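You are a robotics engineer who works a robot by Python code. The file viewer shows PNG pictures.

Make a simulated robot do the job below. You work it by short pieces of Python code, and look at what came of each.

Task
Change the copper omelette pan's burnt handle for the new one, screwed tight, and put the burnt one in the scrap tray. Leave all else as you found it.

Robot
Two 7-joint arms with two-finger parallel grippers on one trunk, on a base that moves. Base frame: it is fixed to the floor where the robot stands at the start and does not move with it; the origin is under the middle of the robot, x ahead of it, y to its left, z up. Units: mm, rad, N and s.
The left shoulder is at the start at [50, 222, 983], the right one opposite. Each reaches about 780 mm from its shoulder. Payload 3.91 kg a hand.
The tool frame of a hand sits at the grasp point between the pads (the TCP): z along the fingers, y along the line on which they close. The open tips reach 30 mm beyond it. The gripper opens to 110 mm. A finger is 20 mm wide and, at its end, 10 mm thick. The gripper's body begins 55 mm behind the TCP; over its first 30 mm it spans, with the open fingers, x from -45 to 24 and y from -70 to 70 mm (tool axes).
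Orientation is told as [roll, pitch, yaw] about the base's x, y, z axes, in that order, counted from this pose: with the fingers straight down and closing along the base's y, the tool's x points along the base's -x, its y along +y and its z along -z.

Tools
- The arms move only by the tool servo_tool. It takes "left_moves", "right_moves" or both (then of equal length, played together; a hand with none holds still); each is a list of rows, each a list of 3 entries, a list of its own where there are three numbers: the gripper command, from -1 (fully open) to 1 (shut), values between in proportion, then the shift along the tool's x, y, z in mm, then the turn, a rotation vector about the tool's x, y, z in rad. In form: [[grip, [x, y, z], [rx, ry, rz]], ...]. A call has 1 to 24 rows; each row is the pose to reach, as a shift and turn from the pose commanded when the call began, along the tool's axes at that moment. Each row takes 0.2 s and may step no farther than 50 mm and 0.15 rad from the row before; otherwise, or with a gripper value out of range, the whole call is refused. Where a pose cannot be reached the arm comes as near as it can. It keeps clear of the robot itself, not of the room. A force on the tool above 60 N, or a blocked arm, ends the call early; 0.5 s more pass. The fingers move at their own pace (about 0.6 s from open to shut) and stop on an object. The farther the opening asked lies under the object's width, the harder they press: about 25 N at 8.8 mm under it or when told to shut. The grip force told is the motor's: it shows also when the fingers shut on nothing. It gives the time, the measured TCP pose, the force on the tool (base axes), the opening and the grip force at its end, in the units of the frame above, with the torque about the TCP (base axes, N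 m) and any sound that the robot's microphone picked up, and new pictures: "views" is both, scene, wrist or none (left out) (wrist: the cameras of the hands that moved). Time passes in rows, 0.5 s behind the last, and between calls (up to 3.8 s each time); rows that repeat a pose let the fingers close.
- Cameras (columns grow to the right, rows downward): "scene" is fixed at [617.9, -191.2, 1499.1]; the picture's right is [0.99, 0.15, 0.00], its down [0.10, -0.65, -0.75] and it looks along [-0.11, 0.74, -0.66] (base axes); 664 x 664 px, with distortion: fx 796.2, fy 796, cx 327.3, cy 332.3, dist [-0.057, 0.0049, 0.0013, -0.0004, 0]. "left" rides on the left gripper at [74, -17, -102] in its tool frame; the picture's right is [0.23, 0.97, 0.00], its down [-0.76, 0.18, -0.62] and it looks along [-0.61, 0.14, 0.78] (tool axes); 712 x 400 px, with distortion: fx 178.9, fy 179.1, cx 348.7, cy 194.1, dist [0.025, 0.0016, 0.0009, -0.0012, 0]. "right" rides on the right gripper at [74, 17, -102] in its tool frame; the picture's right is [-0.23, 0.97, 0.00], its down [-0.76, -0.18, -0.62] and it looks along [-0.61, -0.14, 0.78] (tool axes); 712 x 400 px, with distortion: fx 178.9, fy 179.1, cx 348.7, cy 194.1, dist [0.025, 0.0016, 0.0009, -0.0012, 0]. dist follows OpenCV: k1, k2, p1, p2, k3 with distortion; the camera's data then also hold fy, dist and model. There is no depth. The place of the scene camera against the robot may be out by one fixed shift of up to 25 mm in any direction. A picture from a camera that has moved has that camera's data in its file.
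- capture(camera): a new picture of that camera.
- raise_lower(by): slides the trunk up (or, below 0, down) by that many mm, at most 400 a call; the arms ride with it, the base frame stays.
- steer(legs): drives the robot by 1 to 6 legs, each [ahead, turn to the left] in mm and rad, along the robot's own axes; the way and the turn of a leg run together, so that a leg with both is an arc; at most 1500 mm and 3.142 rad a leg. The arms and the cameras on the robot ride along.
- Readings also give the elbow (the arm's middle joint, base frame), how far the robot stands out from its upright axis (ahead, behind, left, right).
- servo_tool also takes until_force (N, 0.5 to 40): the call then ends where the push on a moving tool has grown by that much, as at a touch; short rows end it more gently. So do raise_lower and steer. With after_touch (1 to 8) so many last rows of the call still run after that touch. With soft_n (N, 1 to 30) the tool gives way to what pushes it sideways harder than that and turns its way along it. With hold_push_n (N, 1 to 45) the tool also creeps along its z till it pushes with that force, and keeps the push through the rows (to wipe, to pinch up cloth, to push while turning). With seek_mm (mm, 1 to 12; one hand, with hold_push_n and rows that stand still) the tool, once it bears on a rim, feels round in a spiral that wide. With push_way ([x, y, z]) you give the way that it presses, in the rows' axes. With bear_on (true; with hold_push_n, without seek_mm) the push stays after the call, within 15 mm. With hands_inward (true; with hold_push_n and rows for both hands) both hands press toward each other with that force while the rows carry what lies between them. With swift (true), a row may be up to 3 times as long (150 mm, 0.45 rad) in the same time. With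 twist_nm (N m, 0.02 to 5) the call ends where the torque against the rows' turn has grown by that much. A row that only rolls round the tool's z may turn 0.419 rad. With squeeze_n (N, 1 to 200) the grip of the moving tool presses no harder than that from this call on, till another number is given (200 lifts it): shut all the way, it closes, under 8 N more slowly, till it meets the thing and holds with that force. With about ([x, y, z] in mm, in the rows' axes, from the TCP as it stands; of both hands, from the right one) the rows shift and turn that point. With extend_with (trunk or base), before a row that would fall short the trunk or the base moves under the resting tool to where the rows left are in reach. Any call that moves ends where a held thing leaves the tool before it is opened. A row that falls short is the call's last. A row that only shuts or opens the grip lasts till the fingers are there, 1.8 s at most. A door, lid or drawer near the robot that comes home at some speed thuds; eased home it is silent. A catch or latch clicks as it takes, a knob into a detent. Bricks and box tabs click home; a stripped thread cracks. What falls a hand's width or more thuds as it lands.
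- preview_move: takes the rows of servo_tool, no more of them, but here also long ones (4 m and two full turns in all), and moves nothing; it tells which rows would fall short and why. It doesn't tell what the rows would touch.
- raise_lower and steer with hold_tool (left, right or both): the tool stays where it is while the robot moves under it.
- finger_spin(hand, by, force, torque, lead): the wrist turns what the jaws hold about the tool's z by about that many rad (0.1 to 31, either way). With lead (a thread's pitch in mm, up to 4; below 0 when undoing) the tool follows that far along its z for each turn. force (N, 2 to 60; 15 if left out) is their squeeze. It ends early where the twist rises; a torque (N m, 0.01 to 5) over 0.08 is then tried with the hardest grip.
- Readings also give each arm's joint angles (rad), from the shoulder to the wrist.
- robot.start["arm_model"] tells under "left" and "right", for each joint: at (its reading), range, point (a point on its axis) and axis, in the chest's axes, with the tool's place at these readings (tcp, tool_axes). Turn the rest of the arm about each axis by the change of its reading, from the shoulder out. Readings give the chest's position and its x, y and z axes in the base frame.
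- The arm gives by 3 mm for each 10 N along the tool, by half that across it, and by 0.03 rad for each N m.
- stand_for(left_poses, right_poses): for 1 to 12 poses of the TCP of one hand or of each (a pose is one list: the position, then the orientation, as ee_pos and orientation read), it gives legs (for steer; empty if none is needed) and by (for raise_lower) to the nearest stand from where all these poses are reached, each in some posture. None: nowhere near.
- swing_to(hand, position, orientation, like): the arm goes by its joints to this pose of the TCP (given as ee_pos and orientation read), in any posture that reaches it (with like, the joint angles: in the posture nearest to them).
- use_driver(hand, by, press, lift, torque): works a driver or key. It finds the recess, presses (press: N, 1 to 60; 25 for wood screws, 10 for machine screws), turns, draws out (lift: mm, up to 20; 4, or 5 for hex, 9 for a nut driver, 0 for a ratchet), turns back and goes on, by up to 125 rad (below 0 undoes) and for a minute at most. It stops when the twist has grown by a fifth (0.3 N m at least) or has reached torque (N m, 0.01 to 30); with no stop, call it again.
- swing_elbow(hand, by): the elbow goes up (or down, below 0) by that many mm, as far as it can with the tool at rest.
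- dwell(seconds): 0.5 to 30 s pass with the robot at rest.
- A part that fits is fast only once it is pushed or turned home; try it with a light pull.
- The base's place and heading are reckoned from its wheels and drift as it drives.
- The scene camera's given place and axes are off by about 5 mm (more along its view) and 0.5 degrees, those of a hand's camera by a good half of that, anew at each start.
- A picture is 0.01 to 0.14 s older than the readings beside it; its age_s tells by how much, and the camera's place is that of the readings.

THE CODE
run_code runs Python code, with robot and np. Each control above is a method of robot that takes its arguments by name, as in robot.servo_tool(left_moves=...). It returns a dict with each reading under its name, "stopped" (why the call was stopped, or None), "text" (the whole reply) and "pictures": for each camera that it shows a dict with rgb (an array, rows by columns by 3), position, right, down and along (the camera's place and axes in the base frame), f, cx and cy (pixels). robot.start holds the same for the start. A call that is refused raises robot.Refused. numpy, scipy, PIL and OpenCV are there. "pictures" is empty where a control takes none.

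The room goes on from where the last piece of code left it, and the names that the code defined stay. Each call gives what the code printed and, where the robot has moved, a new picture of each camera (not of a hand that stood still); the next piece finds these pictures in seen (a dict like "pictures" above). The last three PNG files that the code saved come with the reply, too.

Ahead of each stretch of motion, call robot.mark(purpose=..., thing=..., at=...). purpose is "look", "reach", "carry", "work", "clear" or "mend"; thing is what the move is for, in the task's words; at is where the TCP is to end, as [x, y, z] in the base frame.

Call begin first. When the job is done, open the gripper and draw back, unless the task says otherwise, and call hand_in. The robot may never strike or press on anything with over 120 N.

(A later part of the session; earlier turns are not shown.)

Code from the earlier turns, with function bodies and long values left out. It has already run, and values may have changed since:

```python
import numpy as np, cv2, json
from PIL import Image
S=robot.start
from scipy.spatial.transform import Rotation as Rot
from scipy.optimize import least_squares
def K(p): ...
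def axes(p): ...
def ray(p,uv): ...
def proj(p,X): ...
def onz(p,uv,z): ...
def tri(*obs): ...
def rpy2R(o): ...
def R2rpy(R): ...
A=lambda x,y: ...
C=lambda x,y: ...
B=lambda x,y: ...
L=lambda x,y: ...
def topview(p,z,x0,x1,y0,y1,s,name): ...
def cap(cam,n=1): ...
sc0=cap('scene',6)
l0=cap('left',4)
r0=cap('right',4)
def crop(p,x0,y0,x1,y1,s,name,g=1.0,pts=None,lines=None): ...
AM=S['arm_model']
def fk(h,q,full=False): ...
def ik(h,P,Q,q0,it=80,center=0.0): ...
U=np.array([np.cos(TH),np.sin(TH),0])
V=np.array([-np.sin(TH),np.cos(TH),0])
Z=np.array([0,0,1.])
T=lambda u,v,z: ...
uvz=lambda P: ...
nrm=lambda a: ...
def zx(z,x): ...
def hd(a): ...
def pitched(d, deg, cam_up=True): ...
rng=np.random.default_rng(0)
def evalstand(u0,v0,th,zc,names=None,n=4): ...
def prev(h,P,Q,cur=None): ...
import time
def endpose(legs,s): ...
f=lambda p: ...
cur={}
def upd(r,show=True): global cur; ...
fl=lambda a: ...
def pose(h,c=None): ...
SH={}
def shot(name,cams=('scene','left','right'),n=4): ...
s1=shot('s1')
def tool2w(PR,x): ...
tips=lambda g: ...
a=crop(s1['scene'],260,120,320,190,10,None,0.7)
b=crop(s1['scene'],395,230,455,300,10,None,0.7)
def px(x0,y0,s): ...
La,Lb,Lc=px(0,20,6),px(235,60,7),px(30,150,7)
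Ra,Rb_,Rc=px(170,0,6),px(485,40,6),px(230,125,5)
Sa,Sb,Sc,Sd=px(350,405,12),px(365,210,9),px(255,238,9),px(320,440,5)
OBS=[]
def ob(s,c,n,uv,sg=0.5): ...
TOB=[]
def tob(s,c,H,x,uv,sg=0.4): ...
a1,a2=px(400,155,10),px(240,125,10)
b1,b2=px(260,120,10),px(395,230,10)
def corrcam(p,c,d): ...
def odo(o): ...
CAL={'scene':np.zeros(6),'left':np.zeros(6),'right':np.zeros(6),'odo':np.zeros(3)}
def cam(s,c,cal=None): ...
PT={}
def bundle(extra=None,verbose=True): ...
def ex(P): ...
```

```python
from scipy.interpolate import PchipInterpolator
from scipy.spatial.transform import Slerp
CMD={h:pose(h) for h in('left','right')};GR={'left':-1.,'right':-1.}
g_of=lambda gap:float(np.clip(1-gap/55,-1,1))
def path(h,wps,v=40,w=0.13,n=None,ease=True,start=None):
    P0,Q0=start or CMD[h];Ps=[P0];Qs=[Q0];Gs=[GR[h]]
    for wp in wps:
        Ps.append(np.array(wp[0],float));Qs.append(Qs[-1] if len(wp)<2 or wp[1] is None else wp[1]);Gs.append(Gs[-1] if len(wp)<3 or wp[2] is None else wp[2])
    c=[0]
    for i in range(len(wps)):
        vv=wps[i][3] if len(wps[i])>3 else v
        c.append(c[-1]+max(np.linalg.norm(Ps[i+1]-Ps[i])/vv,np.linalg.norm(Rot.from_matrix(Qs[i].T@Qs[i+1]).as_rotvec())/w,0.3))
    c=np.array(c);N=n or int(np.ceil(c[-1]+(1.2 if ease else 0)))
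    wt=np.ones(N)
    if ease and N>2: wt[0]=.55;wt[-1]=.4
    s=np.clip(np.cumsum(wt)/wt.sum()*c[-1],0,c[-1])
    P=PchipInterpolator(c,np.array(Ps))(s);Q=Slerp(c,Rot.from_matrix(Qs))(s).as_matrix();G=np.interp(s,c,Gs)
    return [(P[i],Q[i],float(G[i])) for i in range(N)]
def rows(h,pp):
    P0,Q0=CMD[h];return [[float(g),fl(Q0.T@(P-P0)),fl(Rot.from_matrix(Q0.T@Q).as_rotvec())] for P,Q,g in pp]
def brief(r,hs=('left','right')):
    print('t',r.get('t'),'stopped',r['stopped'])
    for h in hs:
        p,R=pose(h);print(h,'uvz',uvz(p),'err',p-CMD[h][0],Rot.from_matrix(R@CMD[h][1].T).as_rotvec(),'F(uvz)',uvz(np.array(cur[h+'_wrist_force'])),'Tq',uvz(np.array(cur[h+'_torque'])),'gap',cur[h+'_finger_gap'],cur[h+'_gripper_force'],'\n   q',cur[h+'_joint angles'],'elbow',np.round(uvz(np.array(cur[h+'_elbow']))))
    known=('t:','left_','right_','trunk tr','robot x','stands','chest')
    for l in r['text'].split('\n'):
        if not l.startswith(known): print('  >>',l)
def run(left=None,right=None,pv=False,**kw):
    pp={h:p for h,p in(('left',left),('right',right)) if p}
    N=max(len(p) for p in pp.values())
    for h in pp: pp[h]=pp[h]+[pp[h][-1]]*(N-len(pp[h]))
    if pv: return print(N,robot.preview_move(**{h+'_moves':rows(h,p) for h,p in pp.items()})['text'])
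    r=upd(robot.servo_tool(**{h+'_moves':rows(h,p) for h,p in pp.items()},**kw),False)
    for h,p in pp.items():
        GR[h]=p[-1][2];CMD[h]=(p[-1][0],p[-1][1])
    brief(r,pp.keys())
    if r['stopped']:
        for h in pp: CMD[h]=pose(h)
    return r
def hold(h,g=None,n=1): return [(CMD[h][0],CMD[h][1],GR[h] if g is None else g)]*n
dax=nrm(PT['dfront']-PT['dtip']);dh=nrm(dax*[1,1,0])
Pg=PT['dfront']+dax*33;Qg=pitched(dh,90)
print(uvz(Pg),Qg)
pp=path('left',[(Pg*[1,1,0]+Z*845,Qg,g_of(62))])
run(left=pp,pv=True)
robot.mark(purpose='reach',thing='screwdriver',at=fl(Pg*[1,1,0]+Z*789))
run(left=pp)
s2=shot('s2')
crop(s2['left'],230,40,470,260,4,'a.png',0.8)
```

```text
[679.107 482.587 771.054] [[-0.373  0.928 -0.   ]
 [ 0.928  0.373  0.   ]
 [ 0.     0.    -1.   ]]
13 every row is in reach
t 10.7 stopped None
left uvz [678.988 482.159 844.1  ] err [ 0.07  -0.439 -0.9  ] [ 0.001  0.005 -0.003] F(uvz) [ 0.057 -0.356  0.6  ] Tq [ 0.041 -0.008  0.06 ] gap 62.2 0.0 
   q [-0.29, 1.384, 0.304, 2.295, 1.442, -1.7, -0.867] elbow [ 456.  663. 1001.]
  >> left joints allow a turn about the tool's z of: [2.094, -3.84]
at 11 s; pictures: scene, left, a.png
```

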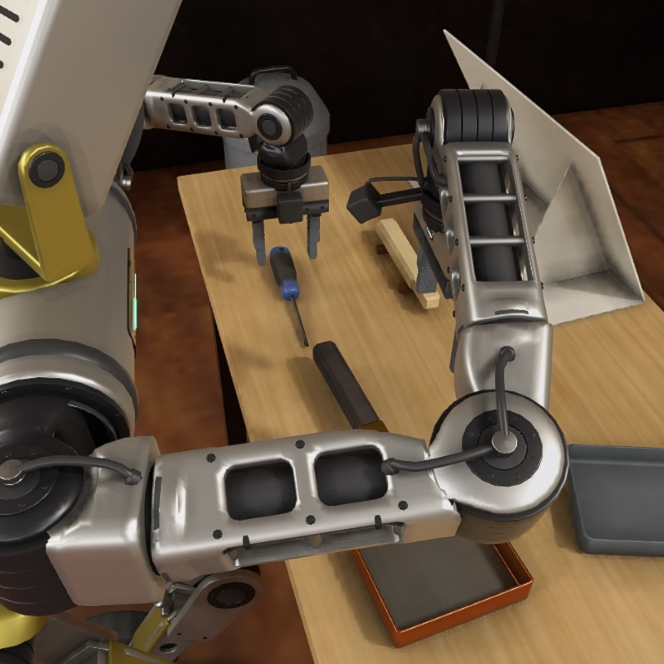

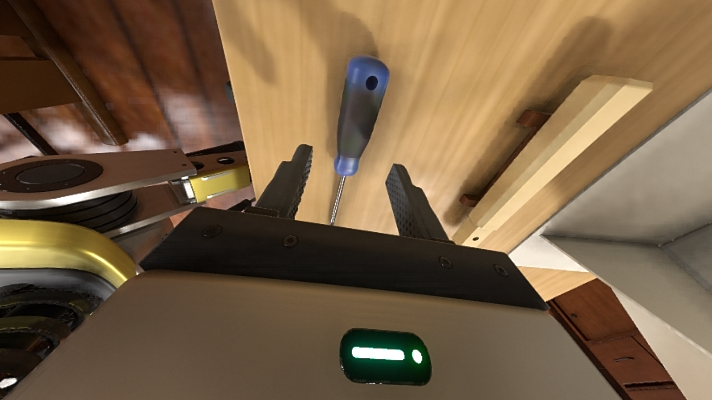

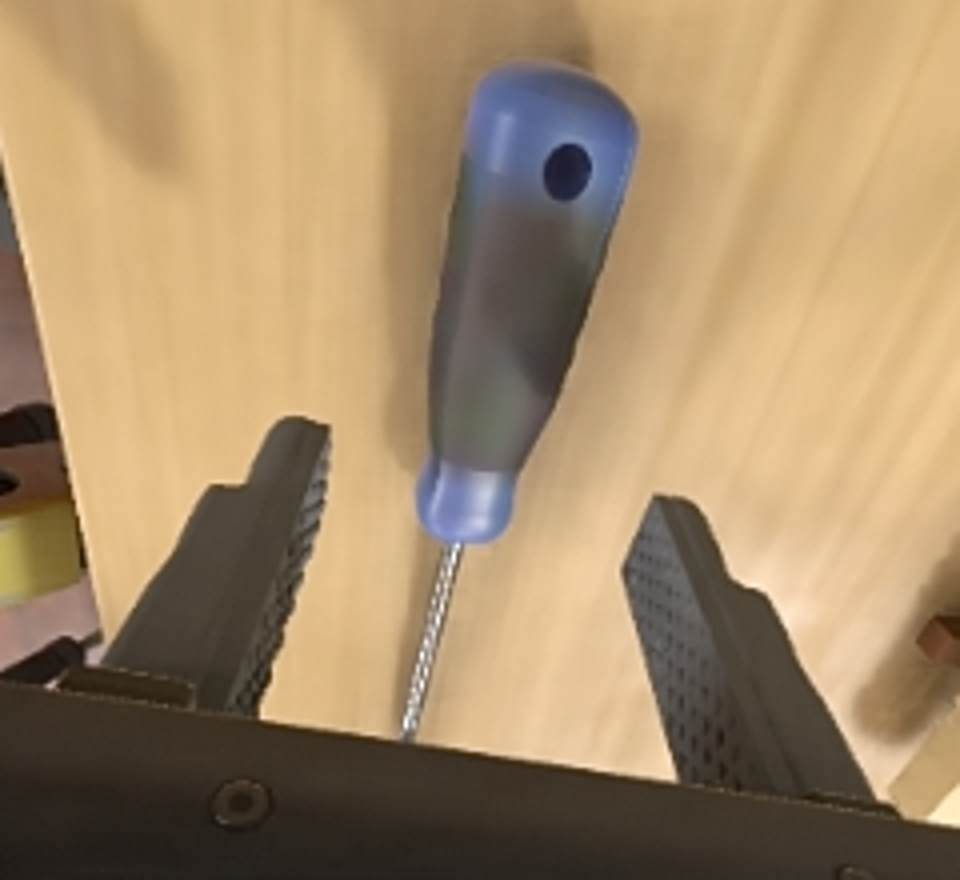

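```python
crop(s2['left'],440,60,670,260,5,'a.png',0.9)
crop(s2['scene'],245,215,335,275,12,'b.png',0.7)
crop(s2['left'],290,135,420,200,9,'c.png',0.6)
```

```text
at 11 s; pictures: a.png, b.png, c.png
```

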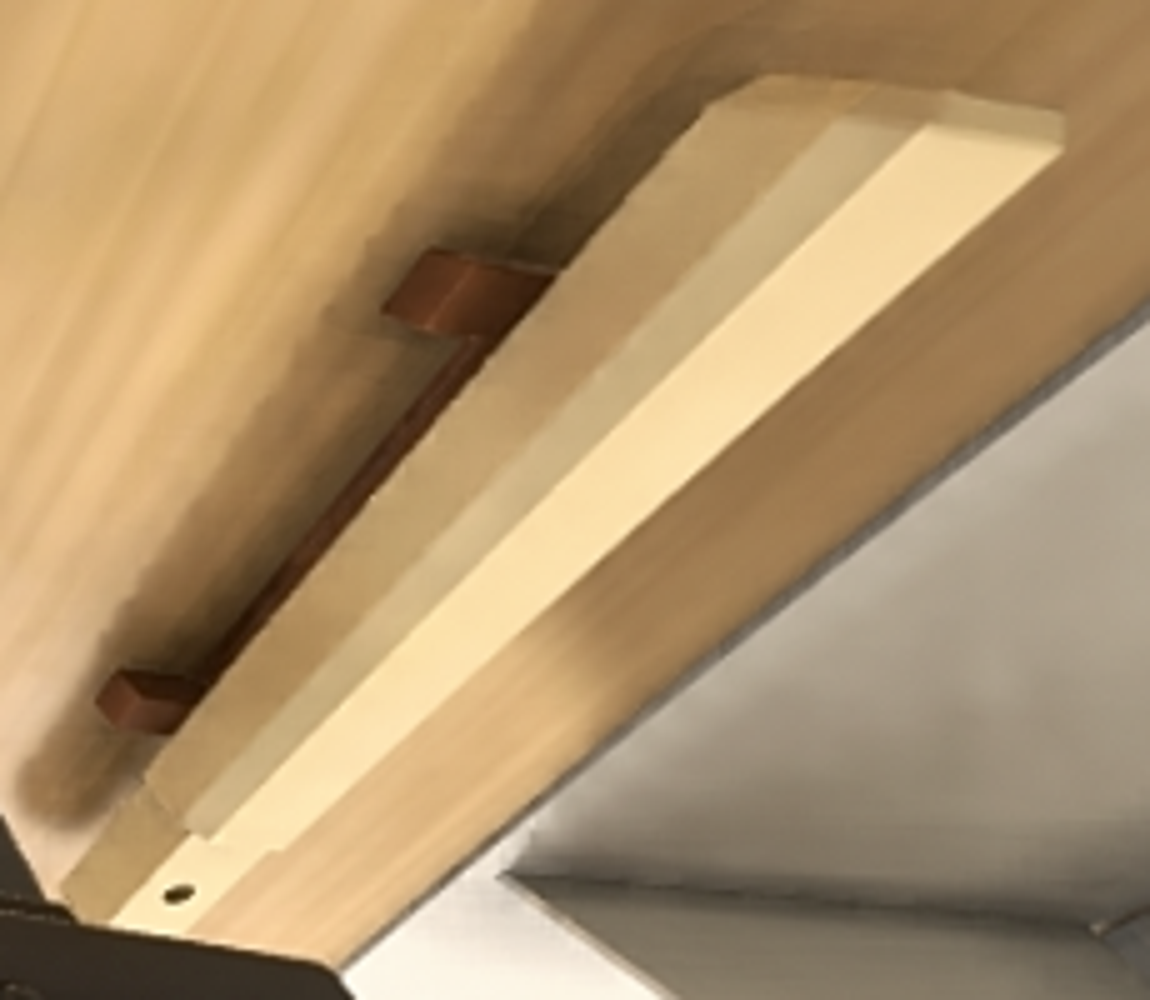

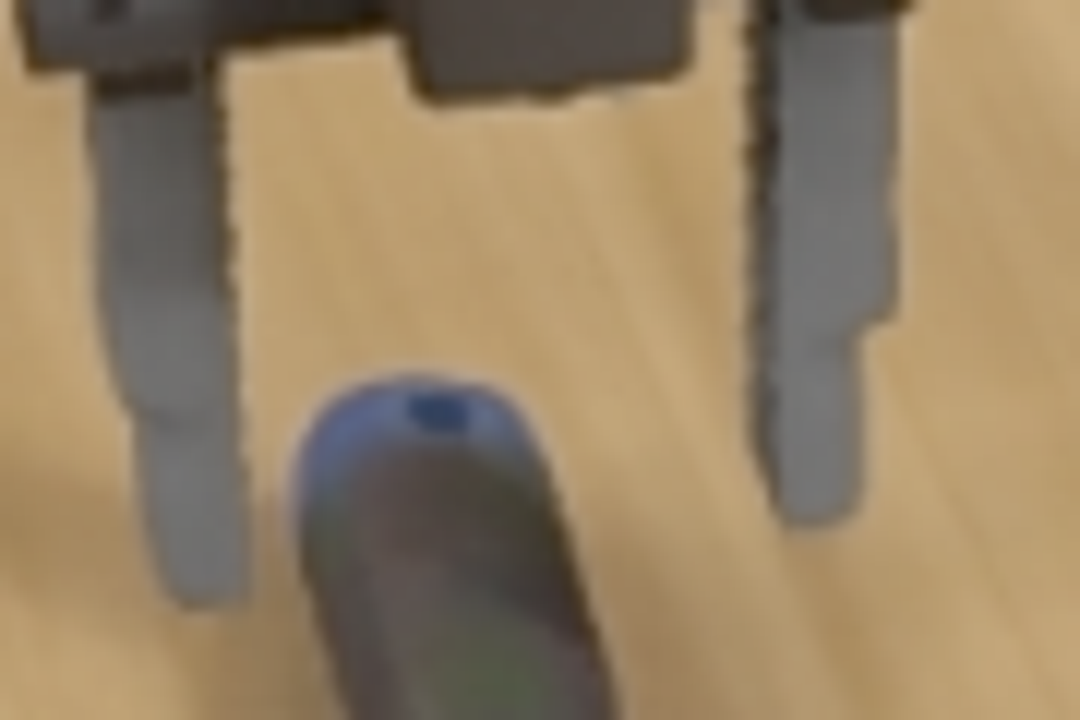

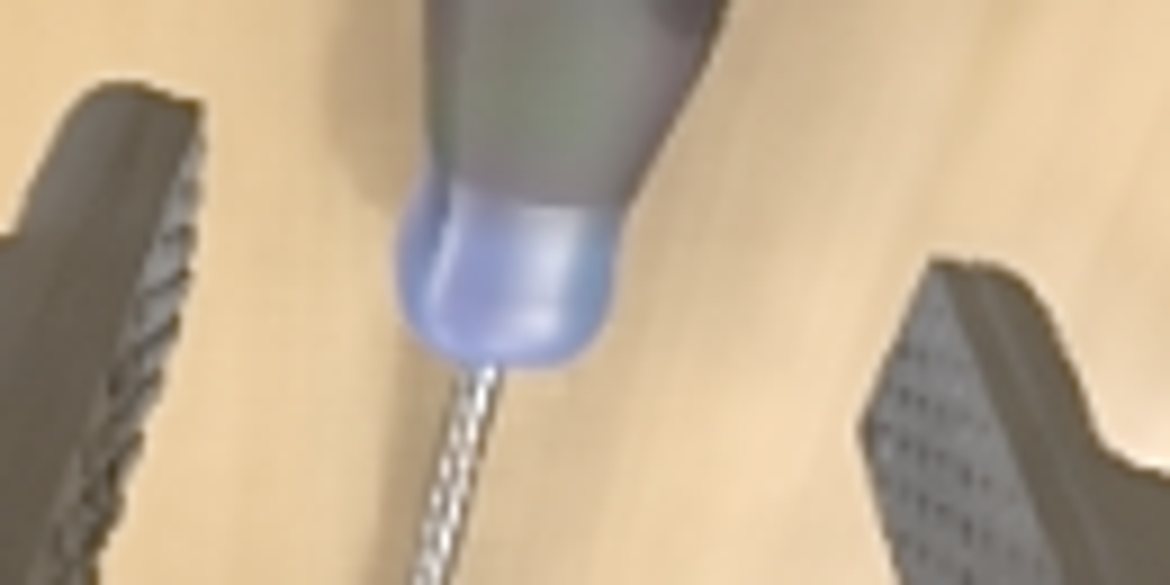

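```python
HH={'left':'L','right':'R'}
M0={'left':np.array([73.6,-16.9,-102.]),'right':np.array([74.2,17.4,-102.2])}
A0={}
for h in HH:
    A0[h]=Rot.from_matrix([SH[k][HH[h]][1].T@axes(SH[k][h]) for k in SH if h in SH[k]]).mean().as_matrix()
    print(h,np.mean([SH[k][HH[h]][1].T@(SH[k][h]['position']-SH[k][HH[h]][0]) for k in SH],0))
def best(s,h):
    d=SH[s];key='best'+h
    if key not in d:
        p,R=d[HH[h]]
        if h in d:
            R=Rot.from_matrix([R,axes(d[h])@A0[h].T]).mean().as_matrix();p=(p+d[h]['position']-R@M0[h])/2
        d[key]=(p,R)
    return d[key]
def hand(s,h,cal=None):
    cal=cal or CAL;p,R=best(s,h)
    if (s,h) in cal: e=cal[s,h];p=p+e[:3];R=Rot.from_rotvec(e[3:]).as_matrix()@R
    if s=='s0': Ro,t=odo(cal['odo']);p=Ro@p+t;R=Ro@R
    return p,R
def cam(s,c,cal=None):
    cal=cal or CAL
    if c=='scene': q=dict(sc0);q['rgb']=SH[s][c]['rgb'];return corrcam(q,c,cal[c])
    p,R=hand(s,c,cal);q=dict(SH[s][c]);q['position']=p+R@M0[c];q['right'],q['down'],q['along']=(R@A0[c]).T
    return corrcam(q,c,cal[c])
hn={'L':'left','R':'right'}
HOB=[] # shot, cam, hand, name of a point that rides with the hand, uv, sigma
def hob(s,c,H,n,uv,sg=.5): HOB.append((s,c,H,n,np.array(uv,float),sg))
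CAL['fz']=np.array([0.,0.])
def bundle(extra=None,verbose=True,show=None):
    names=sorted({o[2] for o in OBS}|{o[3] for o in HOB})
    sh=sorted({(o[0],o[1]) for o in OBS+TOB+HOB if o[1]!='scene'}|{(o[0],hn[o[2]]) for o in TOB+HOB})
    X0=[PT[n] if n in PT else tri(*[(cam(s,c),uv) for s,c,m,uv,_ in OBS if m==n])[0] for n in names];nb=23+6*len(sh)
    def unpack(x):
        cal={'scene':x[:6],'left':x[6:12],'right':x[12:18],'odo':x[18:21],'fz':x[21:23]}
        cal.update(zip(sh,x[23:nb].reshape(-1,6)));return cal,dict(zip(names,x[nb:].reshape(-1,3)))
    def pj(p,X):
        c=(X-p['position'])@p['A'];n=c[:2]/c[2];k1,k2,p1,p2,_=p['dist'];r2=n@n;f=1+k1*r2+k2*r2*r2
        return np.array([(n[0]*f+2*p1*n[0]*n[1]+p2*(r2+2*n[0]**2))*p['f']+p['cx'],(n[1]*f+p1*(r2+2*n[1]**2)+2*p2*n[0]*n[1])*p['fy']+p['cy']])
    def res(x):
        cal,P=unpack(x);cs={};hs={};r=[]
        def gc(s,c):
            k=c if c=='scene' else (s,c)
            if k not in cs: q=cam(s,c,cal);q['A']=np.array([q['right'],q['down'],q['along']]).T;cs[k]=q
            return cs[k]
        def gh(s,H):
            if (s,H) not in hs: hs[s,H]=hand(s,hn[H],cal)
            return hs[s,H]
        for s,c,n,uv,sg in OBS: r+=list((pj(gc(s,c),P[n])-uv)/sg)
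        for s,c,H,xx,uv,sg in TOB:
            p,R=gh(s,H);r+=list((pj(gc(s,c),p+R@(xx+[np.sign(xx[0])*x[21],0,x[22]]))-uv)/sg)
        for s,c,H,n,uv,sg in HOB:
            p,R=gh(s,H);r+=list((pj(gc(s,c),p+R@P[n])-uv)/sg)
        hp=np.array([2.5,2.5,5,.005,.005,.005])
        r+=list(x[:3]/20)+list(x[3:6]/.02)+list(x[6:12]/hp)+list(x[12:18]/hp)+list(x[18:20]/20)+[x[20]/.03]+list(x[21:23]/[.4,.7])
        r+=list((x[23:nb].reshape(-1,6)/[.55,.55,.55,.0012,.0012,.0012]).ravel())
        if extra: r+=list(extra(P))
        return np.array(r)
    x0=np.r_[CAL['scene'],CAL['left'],CAL['right'],CAL['odo'],CAL['fz'],np.ravel([CAL.get(k,np.zeros(6)) for k in sh]),np.ravel(X0)]
    s=least_squares(res,x0,loss='soft_l1',f_scale=1.5,x_scale=np.r_[[1,1,1,.002,.002,.002]*3,1,1,.002,1,1,[1,1,1,.002,.002,.002]*len(sh),np.ones(3*len(names))],max_nfev=25)
    cal,P=unpack(s.x);CAL.update(cal);PT.update(P);r=res(s.x)
    sd=np.sqrt(np.diag(np.linalg.pinv(s.jac.T@s.jac)))[nb:].reshape(-1,3)
    if verbose:
        print({k:CAL[k] for k in('scene','left','right','fz')});print('rms',np.sqrt(np.mean(r**2)))
        for i,o in enumerate(OBS+TOB+HOB):
            if np.abs(r[2*i:2*i+2]).max()>2: print('  big',o[:4] if i>=len(OBS) else o[:3],r[2*i:2*i+2]*o[-1])
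        hnames={o[3] for o in HOB}
        for n,e in zip(names,sd):
            if show is None or n in show: print(n,('tool',P[n]) if n in hnames else uvz(P[n]),'+-',np.round(e,1))
a=px(440,60,5);b=px(245,215,12);c=px(290,135,9);d=px(230,40,4)
for n,uv in dict(dhole=d(567,171),nhole=a(178,894),nsL=a(211,841),nsR=a(281,851),rest1=a(381,311),rest2=a(95,704),nbL=a(924,123),nbR=a(1062,147)).items(): ob('s2','left',n,uv)
for n,uv in dict(rest1=Sb(119,404),rest2=Sb(323,755)).items(): ob('s0','scene',n,uv,.7)
for n,uv in dict(nbL=Sb(143,92),nbR=Sb(250,73)).items(): ob('s0','scene',n,uv,1.2)
ob('s1','right','nbL',Rb_(1252,130),1);ob('s1','right','nbR',Rb_(1175,240),1)
for x,uv in zip(tips(62.1)[[0,2,3]],[c(204,101),c(932,257),c(858,430)]): tob('s2','left','L',x,uv)
tob('s2','scene','L',[-10,-36,30],b(207,610),.6);tob('s2','scene','L',[-10,36,30],b(815,530),.6)
t0=time.time();bundle(ex);print(time.time()-t0)
c2=cam('s2','left');print('shaft',[uvz(onz(c2,uv,z)) for uv,z in[(c(482,372),768.5),(d(409,735),764)]])
print('edge',[uvz(onz(c2,uv,756)) for uv in[(213,2),(255,197)]])
```

```text
left [  72.949  -16.026 -102.239]
right [  75.498   17.494 -102.234]
{'scene': array([-3.249, 23.288, -5.479, -0.017, -0.   ,  0.003]), 'left': array([-2.147, -0.336,  8.601,  0.002, -0.001,  0.004]), 'right': array([ 1.032,  1.382,  2.079,  0.001, -0.   , -0.001]), 'fz': array([-0.663, -0.078])}
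rms 0.6109548329973922
  big ('s1', 'right', 'rFR') [-0.054  1.472]
  big ('s2', 'left', 'L', array([ 10.  , -31.05,  30.  ])) [0.85  0.374]
dfront [677.996 450.016 771.249] +- [0.7 0.9 1.5]
dhole [683.991 536.784 790.991] +- [0.6 0.6 1.3]
dtip [673.155 348.523 764.622] +- [0.7 0.7 1.3]
nbL [847.071 561.835 796.789] +- [1.  0.9 1.3]
nbR [866.299 561.797 797.104] +- [1.1 0.9 1.3]
nhole [858.401 393.198 792.064] +- [0.8 0.7 1.2]
nsL [848.467 416.035 795.27 ] +- [0.8 0.8 1.1]
nsR [868.945 415.554 794.745] +- [0.9 0.8 1.2]
rFL [649.686 -79.436 790.518] +- [1.1 1.4 1.4]
rFR [794.886 -65.243 790.888] +- [1.4 1.3 1.4]
rNL [631.924  95.255 791.596] +- [0.8 0.9 1.4]
rNR [777.202 109.423 791.081] +- [0.9 0.8 1.3]
rest1 [832.828 525.179 758.525] +- [1.1 0.8 1.5]
rest2 [833.88  425.217 758.994] +- [1.1 0.8 1.4]
sBL [685.221 156.985 808.398] +- [0.7 0.7 1.2]
sBR [712.929 160.363 808.162] +- [0.7 0.7 1.2]
sFL [690.571 103.704 807.968] +- [0.8 0.8 1.3]
sFR [718.686 107.078 807.707] +- [0.8 0.8 1.3]
screw [701.102 135.392 811.918] +- [0.7 0.8 1.2]
tcorner [566.346 842.229 757.467] +- [2.3 3.9 3.7]
5.182347536087036
shaft [array([677.922, 442.318, 768.5  ]), array([674.694, 357.446, 764.   ])]
edge [array([568.724, 558.407, 756.   ]), array([569.995, 381.65 , 756.   ])]
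at 11 s; pictures: none, as the robot has not moved
```

```python
ZT=758.
dax=nrm(PT['dfront']-PT['dtip']);dh=nrm(dax*[1,1,0])
Pg=(PT['dfront']+dax*35)*[1,1,0]+Z*792;Qg=pitched(dh,90)
DRV_PICK=(Pg.copy(),Qg.copy())
pp=path('left',[(Pg,Qg,g_of(52))],v=25)
pp+=[(Pg,Qg,1.0)]*2
run(left=pp)
s3=shot('s3')
crop(s3['left'],230,0,470,240,4,'a.png',0.8)
crop(s3['scene'],245,215,345,360,7,'b.png',0.7)
```

```text
t 12.5 stopped None
left uvz [680.088 485.285 791.7  ] err [ 0.23   0.527 -0.3  ] [ 0.002  0.003 -0.003] F(uvz) [-0.304  1.019 -0.1  ] Tq [0.   0.   0.01] gap 31.1 24.9 
   q [-0.335, 1.36, 0.155, 2.255, 1.299, -1.557, -0.895] elbow [454. 660. 992.]
  >> left joints allow a turn about the tool's z of: [2.094, -4.014]
at 13 s; pictures: scene, left, a.png, b.png
```

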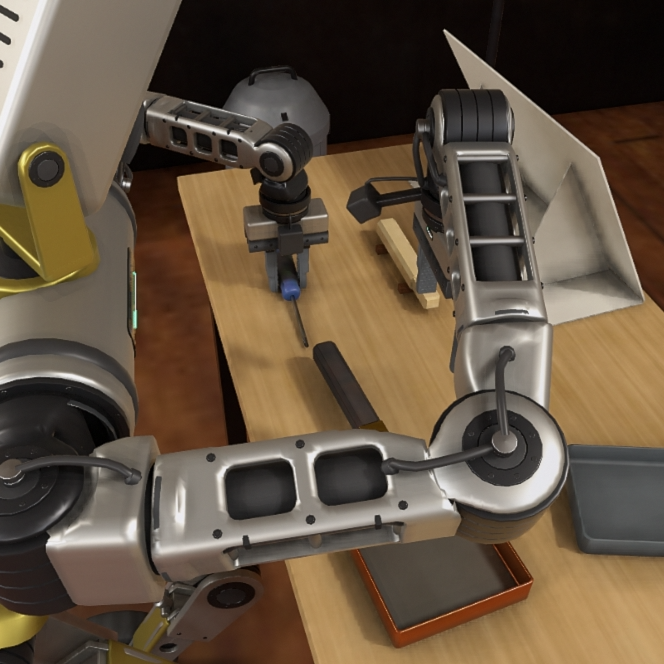

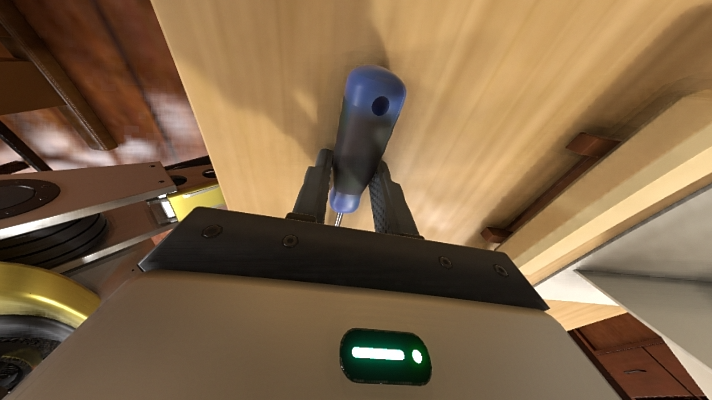

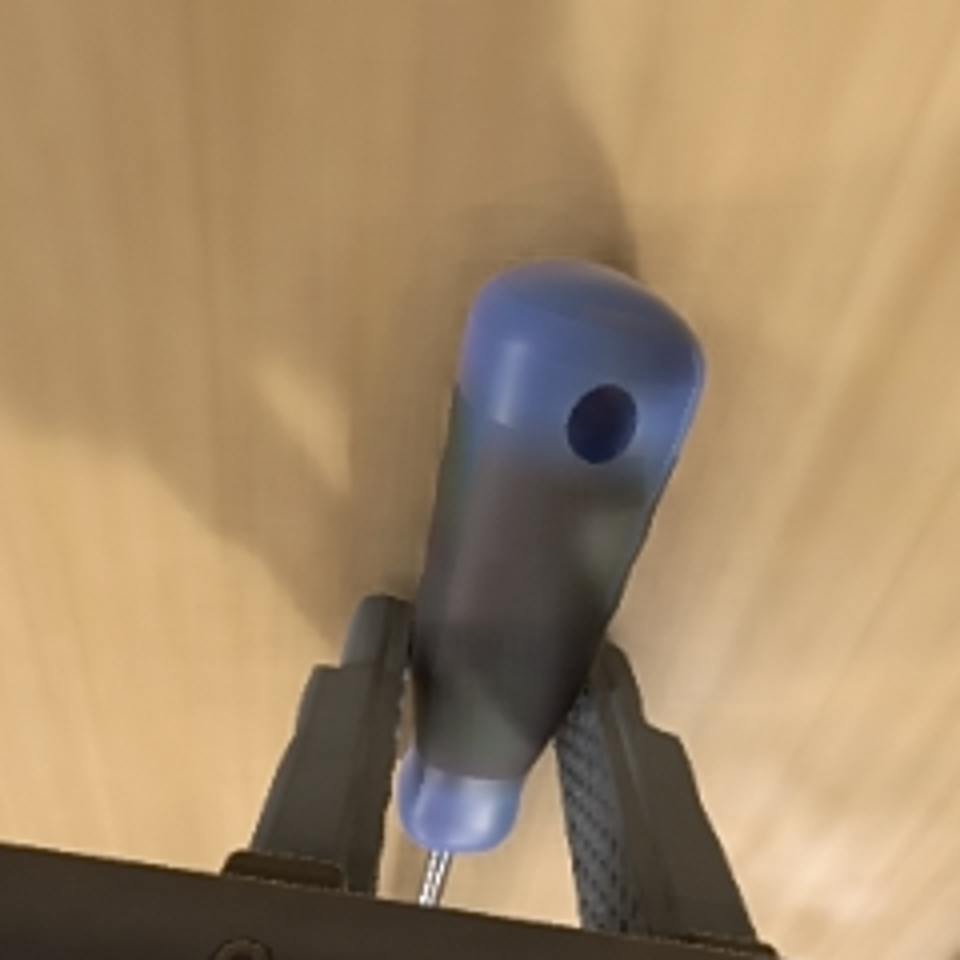

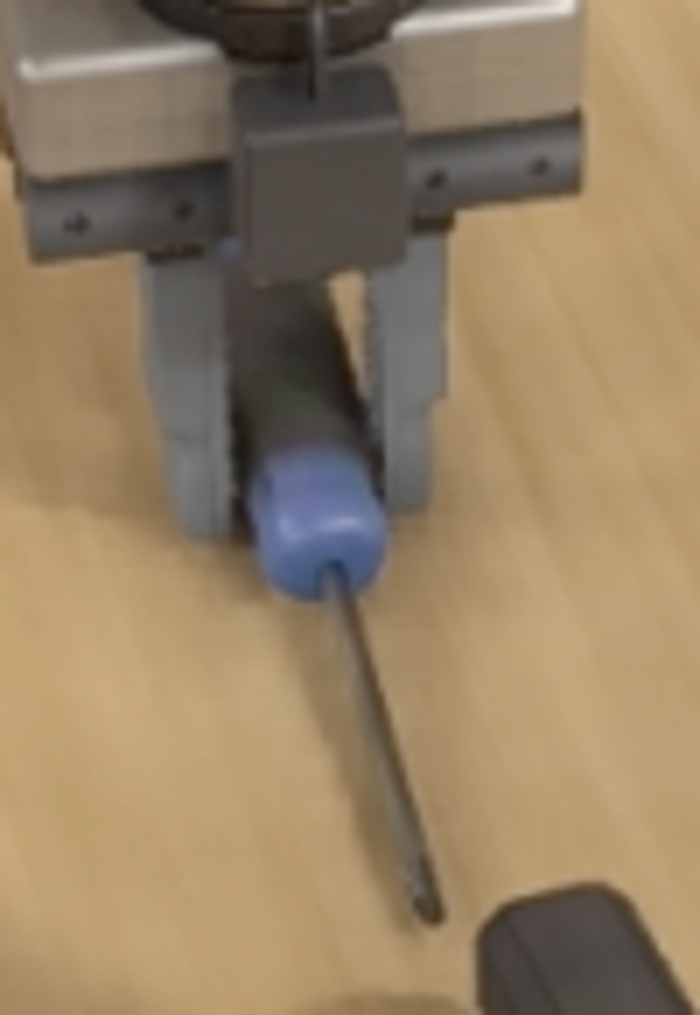

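```python
def chest():
    return np.array(cur['chest position']),np.array(cur['chest axes']).T
def IK(h,P,Q,q0=None,center=0.3):
    O,Rc_=chest();s=ik(h,Rc_.T@(P-O),Rc_.T@Q,cur[h+'_joint angles'] if q0 is None else q0,80,center)
    return s[0],s[1],s[2],s[3],uvz(Rc_@s[4]+O)
def FK(h,q):
    O,Rc_=chest();p,R,pts,_=fk(h,q,True);return Rc_@p+O,Rc_@R,pts@Rc_.T+O
print(FK('left',cur['left_joint angles'])[0]-pose('left')[0],uvz(chest()[0]))
def jpath(h,qa,qb,tp=None,n=8):
    for t in np.linspace(0,1,n+1):
        p,R,pts=FK(h,np.array(qa)*(1-t)+np.array(qb)*t)
        print(f'{t:.2f} tcp',np.round(uvz(p)),'z',np.round(uvz(R[:,2]),2),'x',np.round(uvz(R[:,0]),2),'elb',np.round(uvz(pts[3])),'' if tp is None else ('tip',np.round(uvz(p+R@tp))))
Lp,LR=hand('s3','left')
tipL=LR.T@(PT['dtip']-Lp);frontL=LR.T@(PT['dfront']-Lp);print(tipL,frontL)
PH=T(725,190,950);QH=pitched(-V,35)
def Rtarget(PL,QL,tipL,frontL,s=80,back=0):
    ax=QL@nrm(tipL-frontL);f=PL+QL@frontL
    return f-ax*(s+back),zx(ax,-QL[:,2])
qa=IK('left',CMD['left'][0]+Z*110,CMD['left'][1],center=0);print('lift',qa)
qb=IK('left',PH,QH,[0.1,1.2,-.4,2.2,-1.2,.8,-1.07]);print('handL',qb)
jpath('left',qa[0],qb[0],tipL)
for bk in(85,0):
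    P,Q=Rtarget(PH,QH,tipL,frontL,back=bk);print('handR',uvz(P),IK('right',P,Q,center=0))
qd=IK('right',T(701,135,1000),pitched(V,90),center=0);print('drive',qd)
for q0 in([0,1.35,-1.5,2.3,-1.5,-1.3,-.9],[-0.3,1.35,-1.2,2.3,1.6,1.3,2.2]):
    qp=IK('right',T(590,-150,850),pitched(U,4),q0);print('park',qp);jpath('right',qd[0],qp[0],np.array([0,0,182.]))
```

```text
[-0.258  0.152  1.612] [ 356.429  154.654 1055.8  ]
[-137.294   -0.276   26.494] [-35.665  -0.568  20.201]
lift (array([-0.303,  1.466,  0.5  ,  2.285,  1.623, -1.785, -0.849]), np.float64(0.0008213718444702252), np.float64(1.3623861576304288e-06), np.float64(0.22253727378328403), array([ 463.76 ,  666.193, 1029.877]))
handL (array([ 0.929,  0.936, -0.809,  2.207, -1.388,  1.06 , -0.41 ]), np.float64(0.0005334027372604803), np.float64(2.3313252755309367e-06), np.float64(0.3062835689658092), array([605.872, 586.973, 954.228]))
0.00 tcp [680. 485. 902.] z [ 0. -0. -1.] x [ 0.05  1.   -0.  ] elb [ 464.  666. 1030.] ('tip', array([673., 348., 876.]))
0.12 tcp [774. 481. 914.] z [ 0.48 -0.03 -0.88] x [-0.03  1.   -0.05] elb [ 465.  663. 1009.] ('tip', array([790., 344., 897.]))
0.25 tcp [846. 469. 965.] z [ 0.83 -0.08 -0.55] x [ 0.04  1.   -0.08] elb [473. 658. 989.] ('tip', array([863., 330., 961.]))
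0.38 tcp [ 880.  434. 1036.] z [ 0.97 -0.21 -0.13] x [0.21 0.98 0.  ] elb [486. 651. 971.] ('tip', array([ 877.,  294., 1032.]))
0.50 tcp [ 869.  373. 1097.] z [ 0.87 -0.44  0.23] x [0.39 0.89 0.23] elb [504. 642. 957.] ('tip', array([ 838.,  239., 1071.]))
0.62 tcp [ 824.  298. 1120.] z [ 0.59 -0.72  0.37] x [0.49 0.68 0.54] elb [527. 630. 947.] ('tip', array([ 773.,  185., 1055.]))
0.75 tcp [ 769.  230. 1095.] z [ 0.26 -0.94  0.23] x [0.43 0.33 0.84] elb [552. 617. 943.] ('tip', array([717., 160., 985.]))
0.88 tcp [ 729.  189. 1028.] z [ 0.03 -0.99 -0.13] x [ 0.24 -0.12  0.96] elb [579. 603. 945.] ('tip', array([698., 180., 892.]))
1.00 tcp [725. 190. 950.] z [ 0.   -0.82 -0.57] x [ 0.   -0.57  0.82] elb [606. 587. 954.] ('tip', array([725., 247., 822.]))
handR [ 726.04   107.803 1049.948] (array([ 1.533,  0.488, -0.978,  1.856, -1.288,  1.597, -0.223]), np.float64(0.024978901173261847), np.float64(9.334251777612241e-05), np.float64(0.40986512459735747), array([ 644.199, -220.449, 1056.717]))
handR [725.797 152.16  977.44 ] (array([ 1.393,  0.405, -1.082,  1.906, -1.483,  1.479, -0.188]), np.float64(0.00011871491150116501), np.float64(4.356122365787691e-07), np.float64(0.528036236628818), array([ 653.231, -197.336, 1015.545]))
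drive (array([ 1.672,  0.19 , -1.225,  1.78 , -1.389,  1.903, -0.024]), np.float64(0.00014305289327765165), np.float64(5.133921206619847e-07), np.float64(0.1036793436002601), array([ 674.879, -135.565, 1092.549]))
park (array([-0.064,  1.614, -1.398,  2.493, -1.475, -1.398, -0.945]), np.float64(19.199323180649966), np.float64(0.05937803691030177), np.float64(0.020000000000000018), array([ 361.793, -368.397, 1048.992]))
0.00 tcp [ 701.  135. 1000.] z [-0.  0. -1.] x [-0.  1.  0.] elb [ 675. -136. 1093.] ('tip', array([701., 135., 818.]))
0.12 tcp [706. 156. 941.] z [-0.12  0.39 -0.91] x [0.05 0.92 0.39] elb [ 660. -186. 1029.] ('tip', array([684., 228., 776.]))
0.25 tcp [709. 165. 901.] z [-0.11  0.71 -0.7 ] x [0.16 0.7  0.69] elb [ 624. -232.  975.] ('tip', array([689., 294., 774.]))
0.38 tcp [713. 153. 871.] z [ 0.04  0.89 -0.45] x [0.27 0.42 0.86] elb [ 572. -272.  937.] ('tip', array([720., 316., 790.]))
0.50 tcp [713. 118. 847.] z [ 0.29  0.93 -0.24] x [0.31 0.15 0.94] elb [ 512. -305.  921.] ('tip', array([766., 287., 803.]))
0.62 tcp [703.  62. 827.] z [ 0.57  0.81 -0.12] x [ 0.28 -0.05  0.96] elb [ 454. -332.  927.] ('tip', array([807., 210., 804.]))
0.75 tcp [679. -10. 814.] z [ 0.8   0.59 -0.08] x [ 0.19 -0.13  0.97] elb [ 404. -351.  955.] ('tip', array([825.,  97., 799.]))
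0.88 tcp [640. -89. 815.] z [ 0.95  0.3  -0.08] x [ 0.11 -0.09  0.99] elb [ 372. -363.  998.] ('tip', array([813., -35., 800.]))
1.00 tcp [ 590. -164.  837.] z [ 1.   -0.01 -0.07] x [0.07 0.06 1.  ] elb [ 362. -368. 1049.] ('tip', array([ 772., -166.,  823.]))
park (array([-0.142,  1.615, -1.32 ,  2.493,  1.667,  1.401,  2.197]), np.float64(19.21789681310813), np.float64(0.05955123954681777), np.float64(0.020000000000000018), array([ 362.821, -368.482, 1049.109]))
0.00 tcp [ 701.  135. 1000.] z [-0.  0. -1.] x [-0.  1.  0.] elb [ 675. -136. 1093.] ('tip', array([701., 135., 818.]))
0.12 tcp [629.  97. 954.] z [-0.53  0.09 -0.84] x [ 0.25  0.97 -0.05] elb [ 660. -186. 1027.] ('tip', array([532., 113., 801.]))
0.25 tcp [561.  63. 954.] z [-0.89  0.18 -0.41] x [ 0.33  0.88 -0.33] elb [ 622. -232.  971.] ('tip', array([398.,  96., 879.]))
0.38 tcp [524.  31. 985.] z [-0.95  0.26  0.16] x [ 0.11  0.78 -0.62] elb [ 569. -272.  932.] ('tip', array([ 351.,   78., 1014.]))
0.50 tcp [ 528.   -2. 1019.] z [-0.68  0.3   0.67] x [-0.34  0.68 -0.65] elb [ 507. -305.  916.] ('tip', array([ 405.,   54., 1141.]))
0.62 tcp [ 564.  -37. 1027.] z [-0.16  0.3   0.94] x [-0.76  0.58 -0.31] elb [ 448. -331.  924.] ('tip', array([ 536.,   18., 1198.]))
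0.75 tcp [606. -77. 993.] z [0.43 0.24 0.87] x [-0.84  0.46  0.28] elb [ 399. -351.  953.] ('tip', array([ 684.,  -32., 1152.]))
0.88 tcp [ 622. -120.  922.] z [0.86 0.14 0.48] x [-0.5   0.3   0.81] elb [ 369. -363.  998.] ('tip', array([ 780.,  -95., 1010.]))
1.00 tcp [ 590. -164.  837.] z [ 1.   -0.01 -0.07] x [0.07 0.06 1.  ] elb [ 363. -368. 1049.] ('tip', array([ 772., -166.,  823.]))
at 13 s; pictures: none, as the robot has not moved
```

```python
cL=cam('s1','left');cR=cam('s1','right');cS=cam('s0','scene')
tnr=tri((cL,Lc(97,150)),(cR,Rc(313,335)),(cS,(587,540)));tnl=tri((cL,Lc(730,303)),(cR,Rc(598,330)),(cS,(568,446)))
print(uvz(tnr[0]),tnr[1],uvz(tnl[0]),tnl[1]);zr=(tnr[0][2]+tnl[0][2])/2
tfr=onz(cL,Lc(425,660),zr);print('far right',uvz(tfr),np.linalg.norm(tfr-tnr[0]),np.linalg.norm(tnr[0]-tnl[0]))
print('left side dir',uvz(onz(cS,(663,448),zr)),uvz(onz(cS,(663,543),zr)))
def scan(h,P,Q,N=40):
    rg=np.array(AM[h]['range']);out=[]
    for j in range(N):
        s=IK(h,P,Q,rng.uniform(rg[:,0],rg[:,1]),center=0)
        if s[1]<1 and s[2]<.01: out.append(s)
    for s in sorted(out,key=lambda s:(s[0][5]>0,s[0][4]>0,s[4][2])): print(np.round(s[0],2),round(s[3],2),np.round(s[4]))
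print('tray');scan('left',np.array([865,400,795.]),pitched(hd(0.08),35))
print('burnt');scan('left',T(690,270,812),pitched(-V,35),25)
```

```text
[875.388 -35.548 785.12 ] [1.302 1.869 2.486] [914.238  82.943 784.428] [0.915 1.167 0.818]
far right [1109.527 -117.142  784.774] 247.9483647598536 124.69895364014937
left side dir [1019.614   48.482  784.774] [947.437 -62.71  784.774]
tray
[ 0.62 -0.38 -0.47  1.13 -0.35 -0.94 -2.73] 0.02 [589. 237. 845.]
[ 1.42 -0.05 -1.91  1.13  0.51 -0.86 -1.6 ] 0.35 [ 714.  311. 1006.]
[ 1.64 -0.18 -2.29  1.13  0.7  -0.72 -1.31] 0.23 [ 710.  279. 1062.]
[ 1.76 -0.31 -2.55  1.13  0.81 -0.59 -1.09] 0.02 [ 695.  246. 1092.]
[ 1.18 -0.02 -1.52  1.13 -2.84  0.96  1.25] 0.02 [699. 322. 945.]
[ 1.18 -0.02 -1.52  1.13 -2.84  0.96  1.25] 0.02 [699. 322. 945.]
[ 1.19 -0.01 -1.54  1.13 -2.84  0.96  1.26] 0.03 [700. 322. 947.]
[ 1.23 -0.01 -1.6   1.13 -2.8   0.95  1.31] 0.06 [703. 322. 956.]
[ 1.24 -0.01 -1.61  1.13 -2.8   0.94  1.31] 0.07 [704. 322. 958.]
[ 1.27 -0.02 -1.66  1.13 -2.76  0.93  1.35] 0.1 [707. 321. 966.]
[ 1.38 -0.04 -1.84  1.13 -2.67  0.88  1.49] 0.19 [713. 315. 995.]
[ 1.67 -0.2  -2.34  1.13 -2.42  0.69  1.88] 0.2 [ 707.  272. 1069.]
[ 0.62 -0.38 -0.47  1.13  2.79  0.94  0.41] 0.02 [589. 237. 845.]
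[ 0.65 -0.33 -0.55  1.13  2.84  0.96  0.47] 0.02 [598. 248. 845.]
[ 0.65 -0.33 -0.55  1.13  2.84  0.96  0.47] 0.02 [598. 248. 845.]
[ 0.65 -0.33 -0.55  1.13  2.84  0.96  0.47] 0.02 [598. 248. 845.]
burnt
[-0.99  2.17  0.28  2.2  -2.84 -0.35  0.81] 0.02 [ 602.  599. 1135.]
[-0.91  2.55  0.01  2.2  -2.06 -0.61  0.14] 0.02 [ 648.  519. 1191.]
[-0.91  2.55  0.01  2.2  -2.06 -0.61  0.14] 0.02 [ 648.  519. 1191.]
[ 0.17  1.15 -0.51  2.2   1.79 -0.9   2.17] 0.31 [490. 634. 930.]
[ 0.31  1.22 -0.68  2.2   1.86 -0.81  2.14] 0.31 [500. 641. 952.]
[-1.13  2.    0.51  2.2   2.81 -0.35  1.38] 0.02 [ 577.  626. 1096.]
[-1.13  2.    0.5   2.2   2.81 -0.35  1.38] 0.02 [ 577.  626. 1096.]
[-1.12  2.01  0.49  2.2   2.84 -0.35  1.35] 0.02 [ 579.  624. 1098.]
[ 0.3   1.22 -0.68  2.2  -1.29  0.81 -1.  ] 0.31 [500. 641. 951.]
[ 0.7   1.31 -1.15  2.2  -1.15  0.67 -1.08] 0.31 [519. 647. 990.]
[ 1.44  1.32 -1.96  2.2  -0.92  0.5  -1.25] 0.31 [ 543.  645. 1037.]
[ 1.65  1.29 -2.19  2.2  -0.81  0.46 -1.34] 0.31 [ 551.  642. 1052.]
[-1.13  2.    0.5   2.2  -0.33  0.35 -1.76] 0.02 [ 577.  626. 1096.]
at 13 s; pictures: none, as the robot has not moved
```

```python
def occl(h,q,X):
    p,R,pts=FK(h,q);o=cam('s0','scene')['position'];best_=1e9
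    segs=[(pts[1],pts[3],60),(pts[3],pts[5],48),(pts[5],p-R[:,2]*100,45),(p-R[:,2]*80+R[:,1]*35,p-R[:,2]*80-R[:,1]*35,35),(p+R@[74,0,-115],p+R@[40,0,-140],28)]
    d=nrm(X-o)
    for a_,b_,rad in segs:
        for t in np.linspace(0,1,12):
            y=a_+(b_-a_)*t-o
            if y@d<np.linalg.norm(X-o): best_=min(best_,np.linalg.norm(np.cross(y,d))-rad)
    return best_
PH=T(725,250,990);QH=pitched(-V,35)
qa=IK('left',CMD['left'][0]+Z*100,CMD['left'][1],center=0);qb=IK('left',PH,QH,[0.6,1.2,-.8,2.2,-1.2,.8,-.8]);print(qb)
jpath('left',qa[0],qb[0],tipL)
PR,QR=Rtarget(PH,QH,tipL,frontL,back=110);PR=PR-V*45-Z*25
qr=IK('right',PR,QR,center=0);print(uvz(PR),qr,[occl('right',qr[0],PH+QH@x) for x in(tipL,frontL)])
pl=path('left',[(CMD['left'][0]+Z*100,)],v=22);pr=path('right',[(PR,QR,g_of(60))])
run(left=pl,right=pr,pv=True)
```

```text
(array([ 1.034,  1.171, -0.788,  2.191, -1.079,  1.083, -0.579]), np.float64(0.00014837402472992956), np.float64(7.014488356866695e-07), np.float64(0.32185707075916614), array([ 568.483,  628.111, 1001.938]))
0.00 tcp [680. 485. 892.] z [ 0.  0. -1.] x [0.05 1.   0.  ] elb [ 462.  666. 1025.] ('tip', array([673., 348., 865.]))
0.12 tcp [773. 478. 912.] z [ 0.47 -0.04 -0.88] x [ 0.01  1.   -0.04] elb [ 466.  664. 1014.] ('tip', array([784., 340., 894.]))
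0.25 tcp [845. 464. 972.] z [ 0.82 -0.1  -0.56] x [ 0.09  1.   -0.04] elb [ 474.  661. 1003.] ('tip', array([854., 325., 962.]))
0.38 tcp [ 877.  432. 1049.] z [ 0.96 -0.23 -0.15] x [0.24 0.97 0.07] elb [485. 657. 995.] ('tip', array([ 868.,  293., 1035.]))
0.50 tcp [ 866.  380. 1114.] z [ 0.87 -0.46  0.19] x [0.39 0.87 0.3 ] elb [499. 653. 988.] ('tip', array([ 835.,  248., 1078.]))
0.62 tcp [ 823.  317. 1143.] z [ 0.61 -0.72  0.33] x [0.45 0.65 0.61] elb [515. 647. 986.] ('tip', array([ 777.,  208., 1068.]))
0.75 tcp [ 771.  262. 1123.] z [ 0.3  -0.93  0.2 ] x [0.38 0.31 0.87] elb [533. 641. 987.] ('tip', array([ 727.,  195., 1008.]))
0.88 tcp [ 733.  236. 1063.] z [ 0.07 -0.99 -0.15] x [ 0.2  -0.13  0.97] elb [551. 635. 992.] ('tip', array([708., 228., 926.]))
1.00 tcp [725. 250. 990.] z [ 0.   -0.82 -0.57] x [ 0.   -0.57  0.82] elb [ 568.  628. 1002.] ('tip', array([725., 307., 862.]))
[ 726.111  109.756 1086.274] (array([ 1.619,  0.452, -0.956,  1.78 , -1.232,  1.644, -0.21 ]), np.float64(0.027039751068756515), np.float64(9.348048066016502e-05), np.float64(0.3627590011752182), array([ 648.3  , -210.953, 1080.518])) [np.float64(44.72864931394567), np.float64(21.893726902139797)]
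14 every row is in reach
at 13 s; pictures: scene
```

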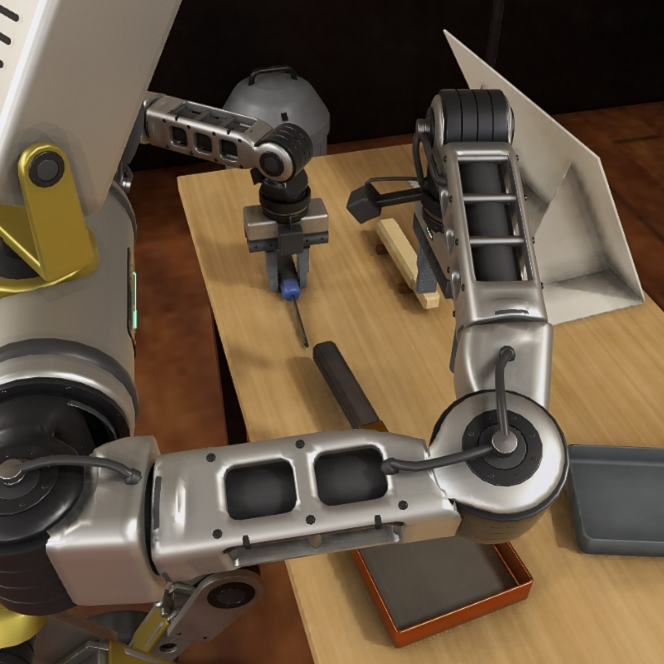

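```python
def swing(h,P,Q,like=None):
    kw={} if like is None else {'like':fl(like)}
    r=upd(robot.swing_to(hand=h,position=fl(P),orientation=fl(R2rpy(Q)),**kw),False)
    CMD[h]=(np.array(P,float),Q);brief(r,[h])
    if r['stopped']: CMD[h]=pose(h)
    return r
robot.mark(purpose='carry',thing='screwdriver',at=fl(PH))
pl=path('left',[(CMD['left'][0]+Z*100,)],n=len(pr))
run(left=pl,right=pr)
swing('left',PH,QH,qb[0])
s4=shot('s4')
```

```text
t 16.0 stopped None
left uvz [677.705 485.605 891.6  ] err [-2.07  -0.173 -0.4  ] [ 0.002  0.003 -0.003] F(uvz) [-1.424 -0.228 -1.   ] Tq [ 0.041 -0.008 -0.03 ] gap 31.1 24.9 
   q [-0.234, 1.435, 0.414, 2.286, 1.587, -1.794, -0.857] elbow [ 466.  663. 1019.]
right uvz [ 726.827  110.259 1084.6  ] err [ 0.442  0.755 -1.674] [ 0.002  0.007 -0.002] F(uvz) [-0.341 -0.504 -0.4  ] Tq [ 0.023 -0.022  0.01 ] gap 60.0 0.0 
   q [1.841, 0.55, -1.246, 1.778, -1.051, 1.438, -0.3] elbow [ 626. -235. 1130.]
  >> left joints allow a turn about the tool's z of: [2.094, -3.84]
  >> right joints allow a turn about the tool's z of: [4.189, -2.793]
Traceback (most recent call last):
  File "code20", line 11, in <module>
    swing('left',PH,QH,qb[0])
    ~~~~~^^^^^^^^^^^^^^^^^^^^
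  File "code20", line 4, in swing
    r=upd(robot.swing_to(hand=h,position=fl(P),orientation=fl(R2rpy(Q)),**kw),False)
          ~~~~~~~~~~~~~~^^^^^^^^^^^^^^^^^^^^^^^^^^^^^^^^^^^^^^^^^^^^^^^^^^^^^
Refused: it found no way there; nothing moved
at 16 s; pictures: scene, right, left
```

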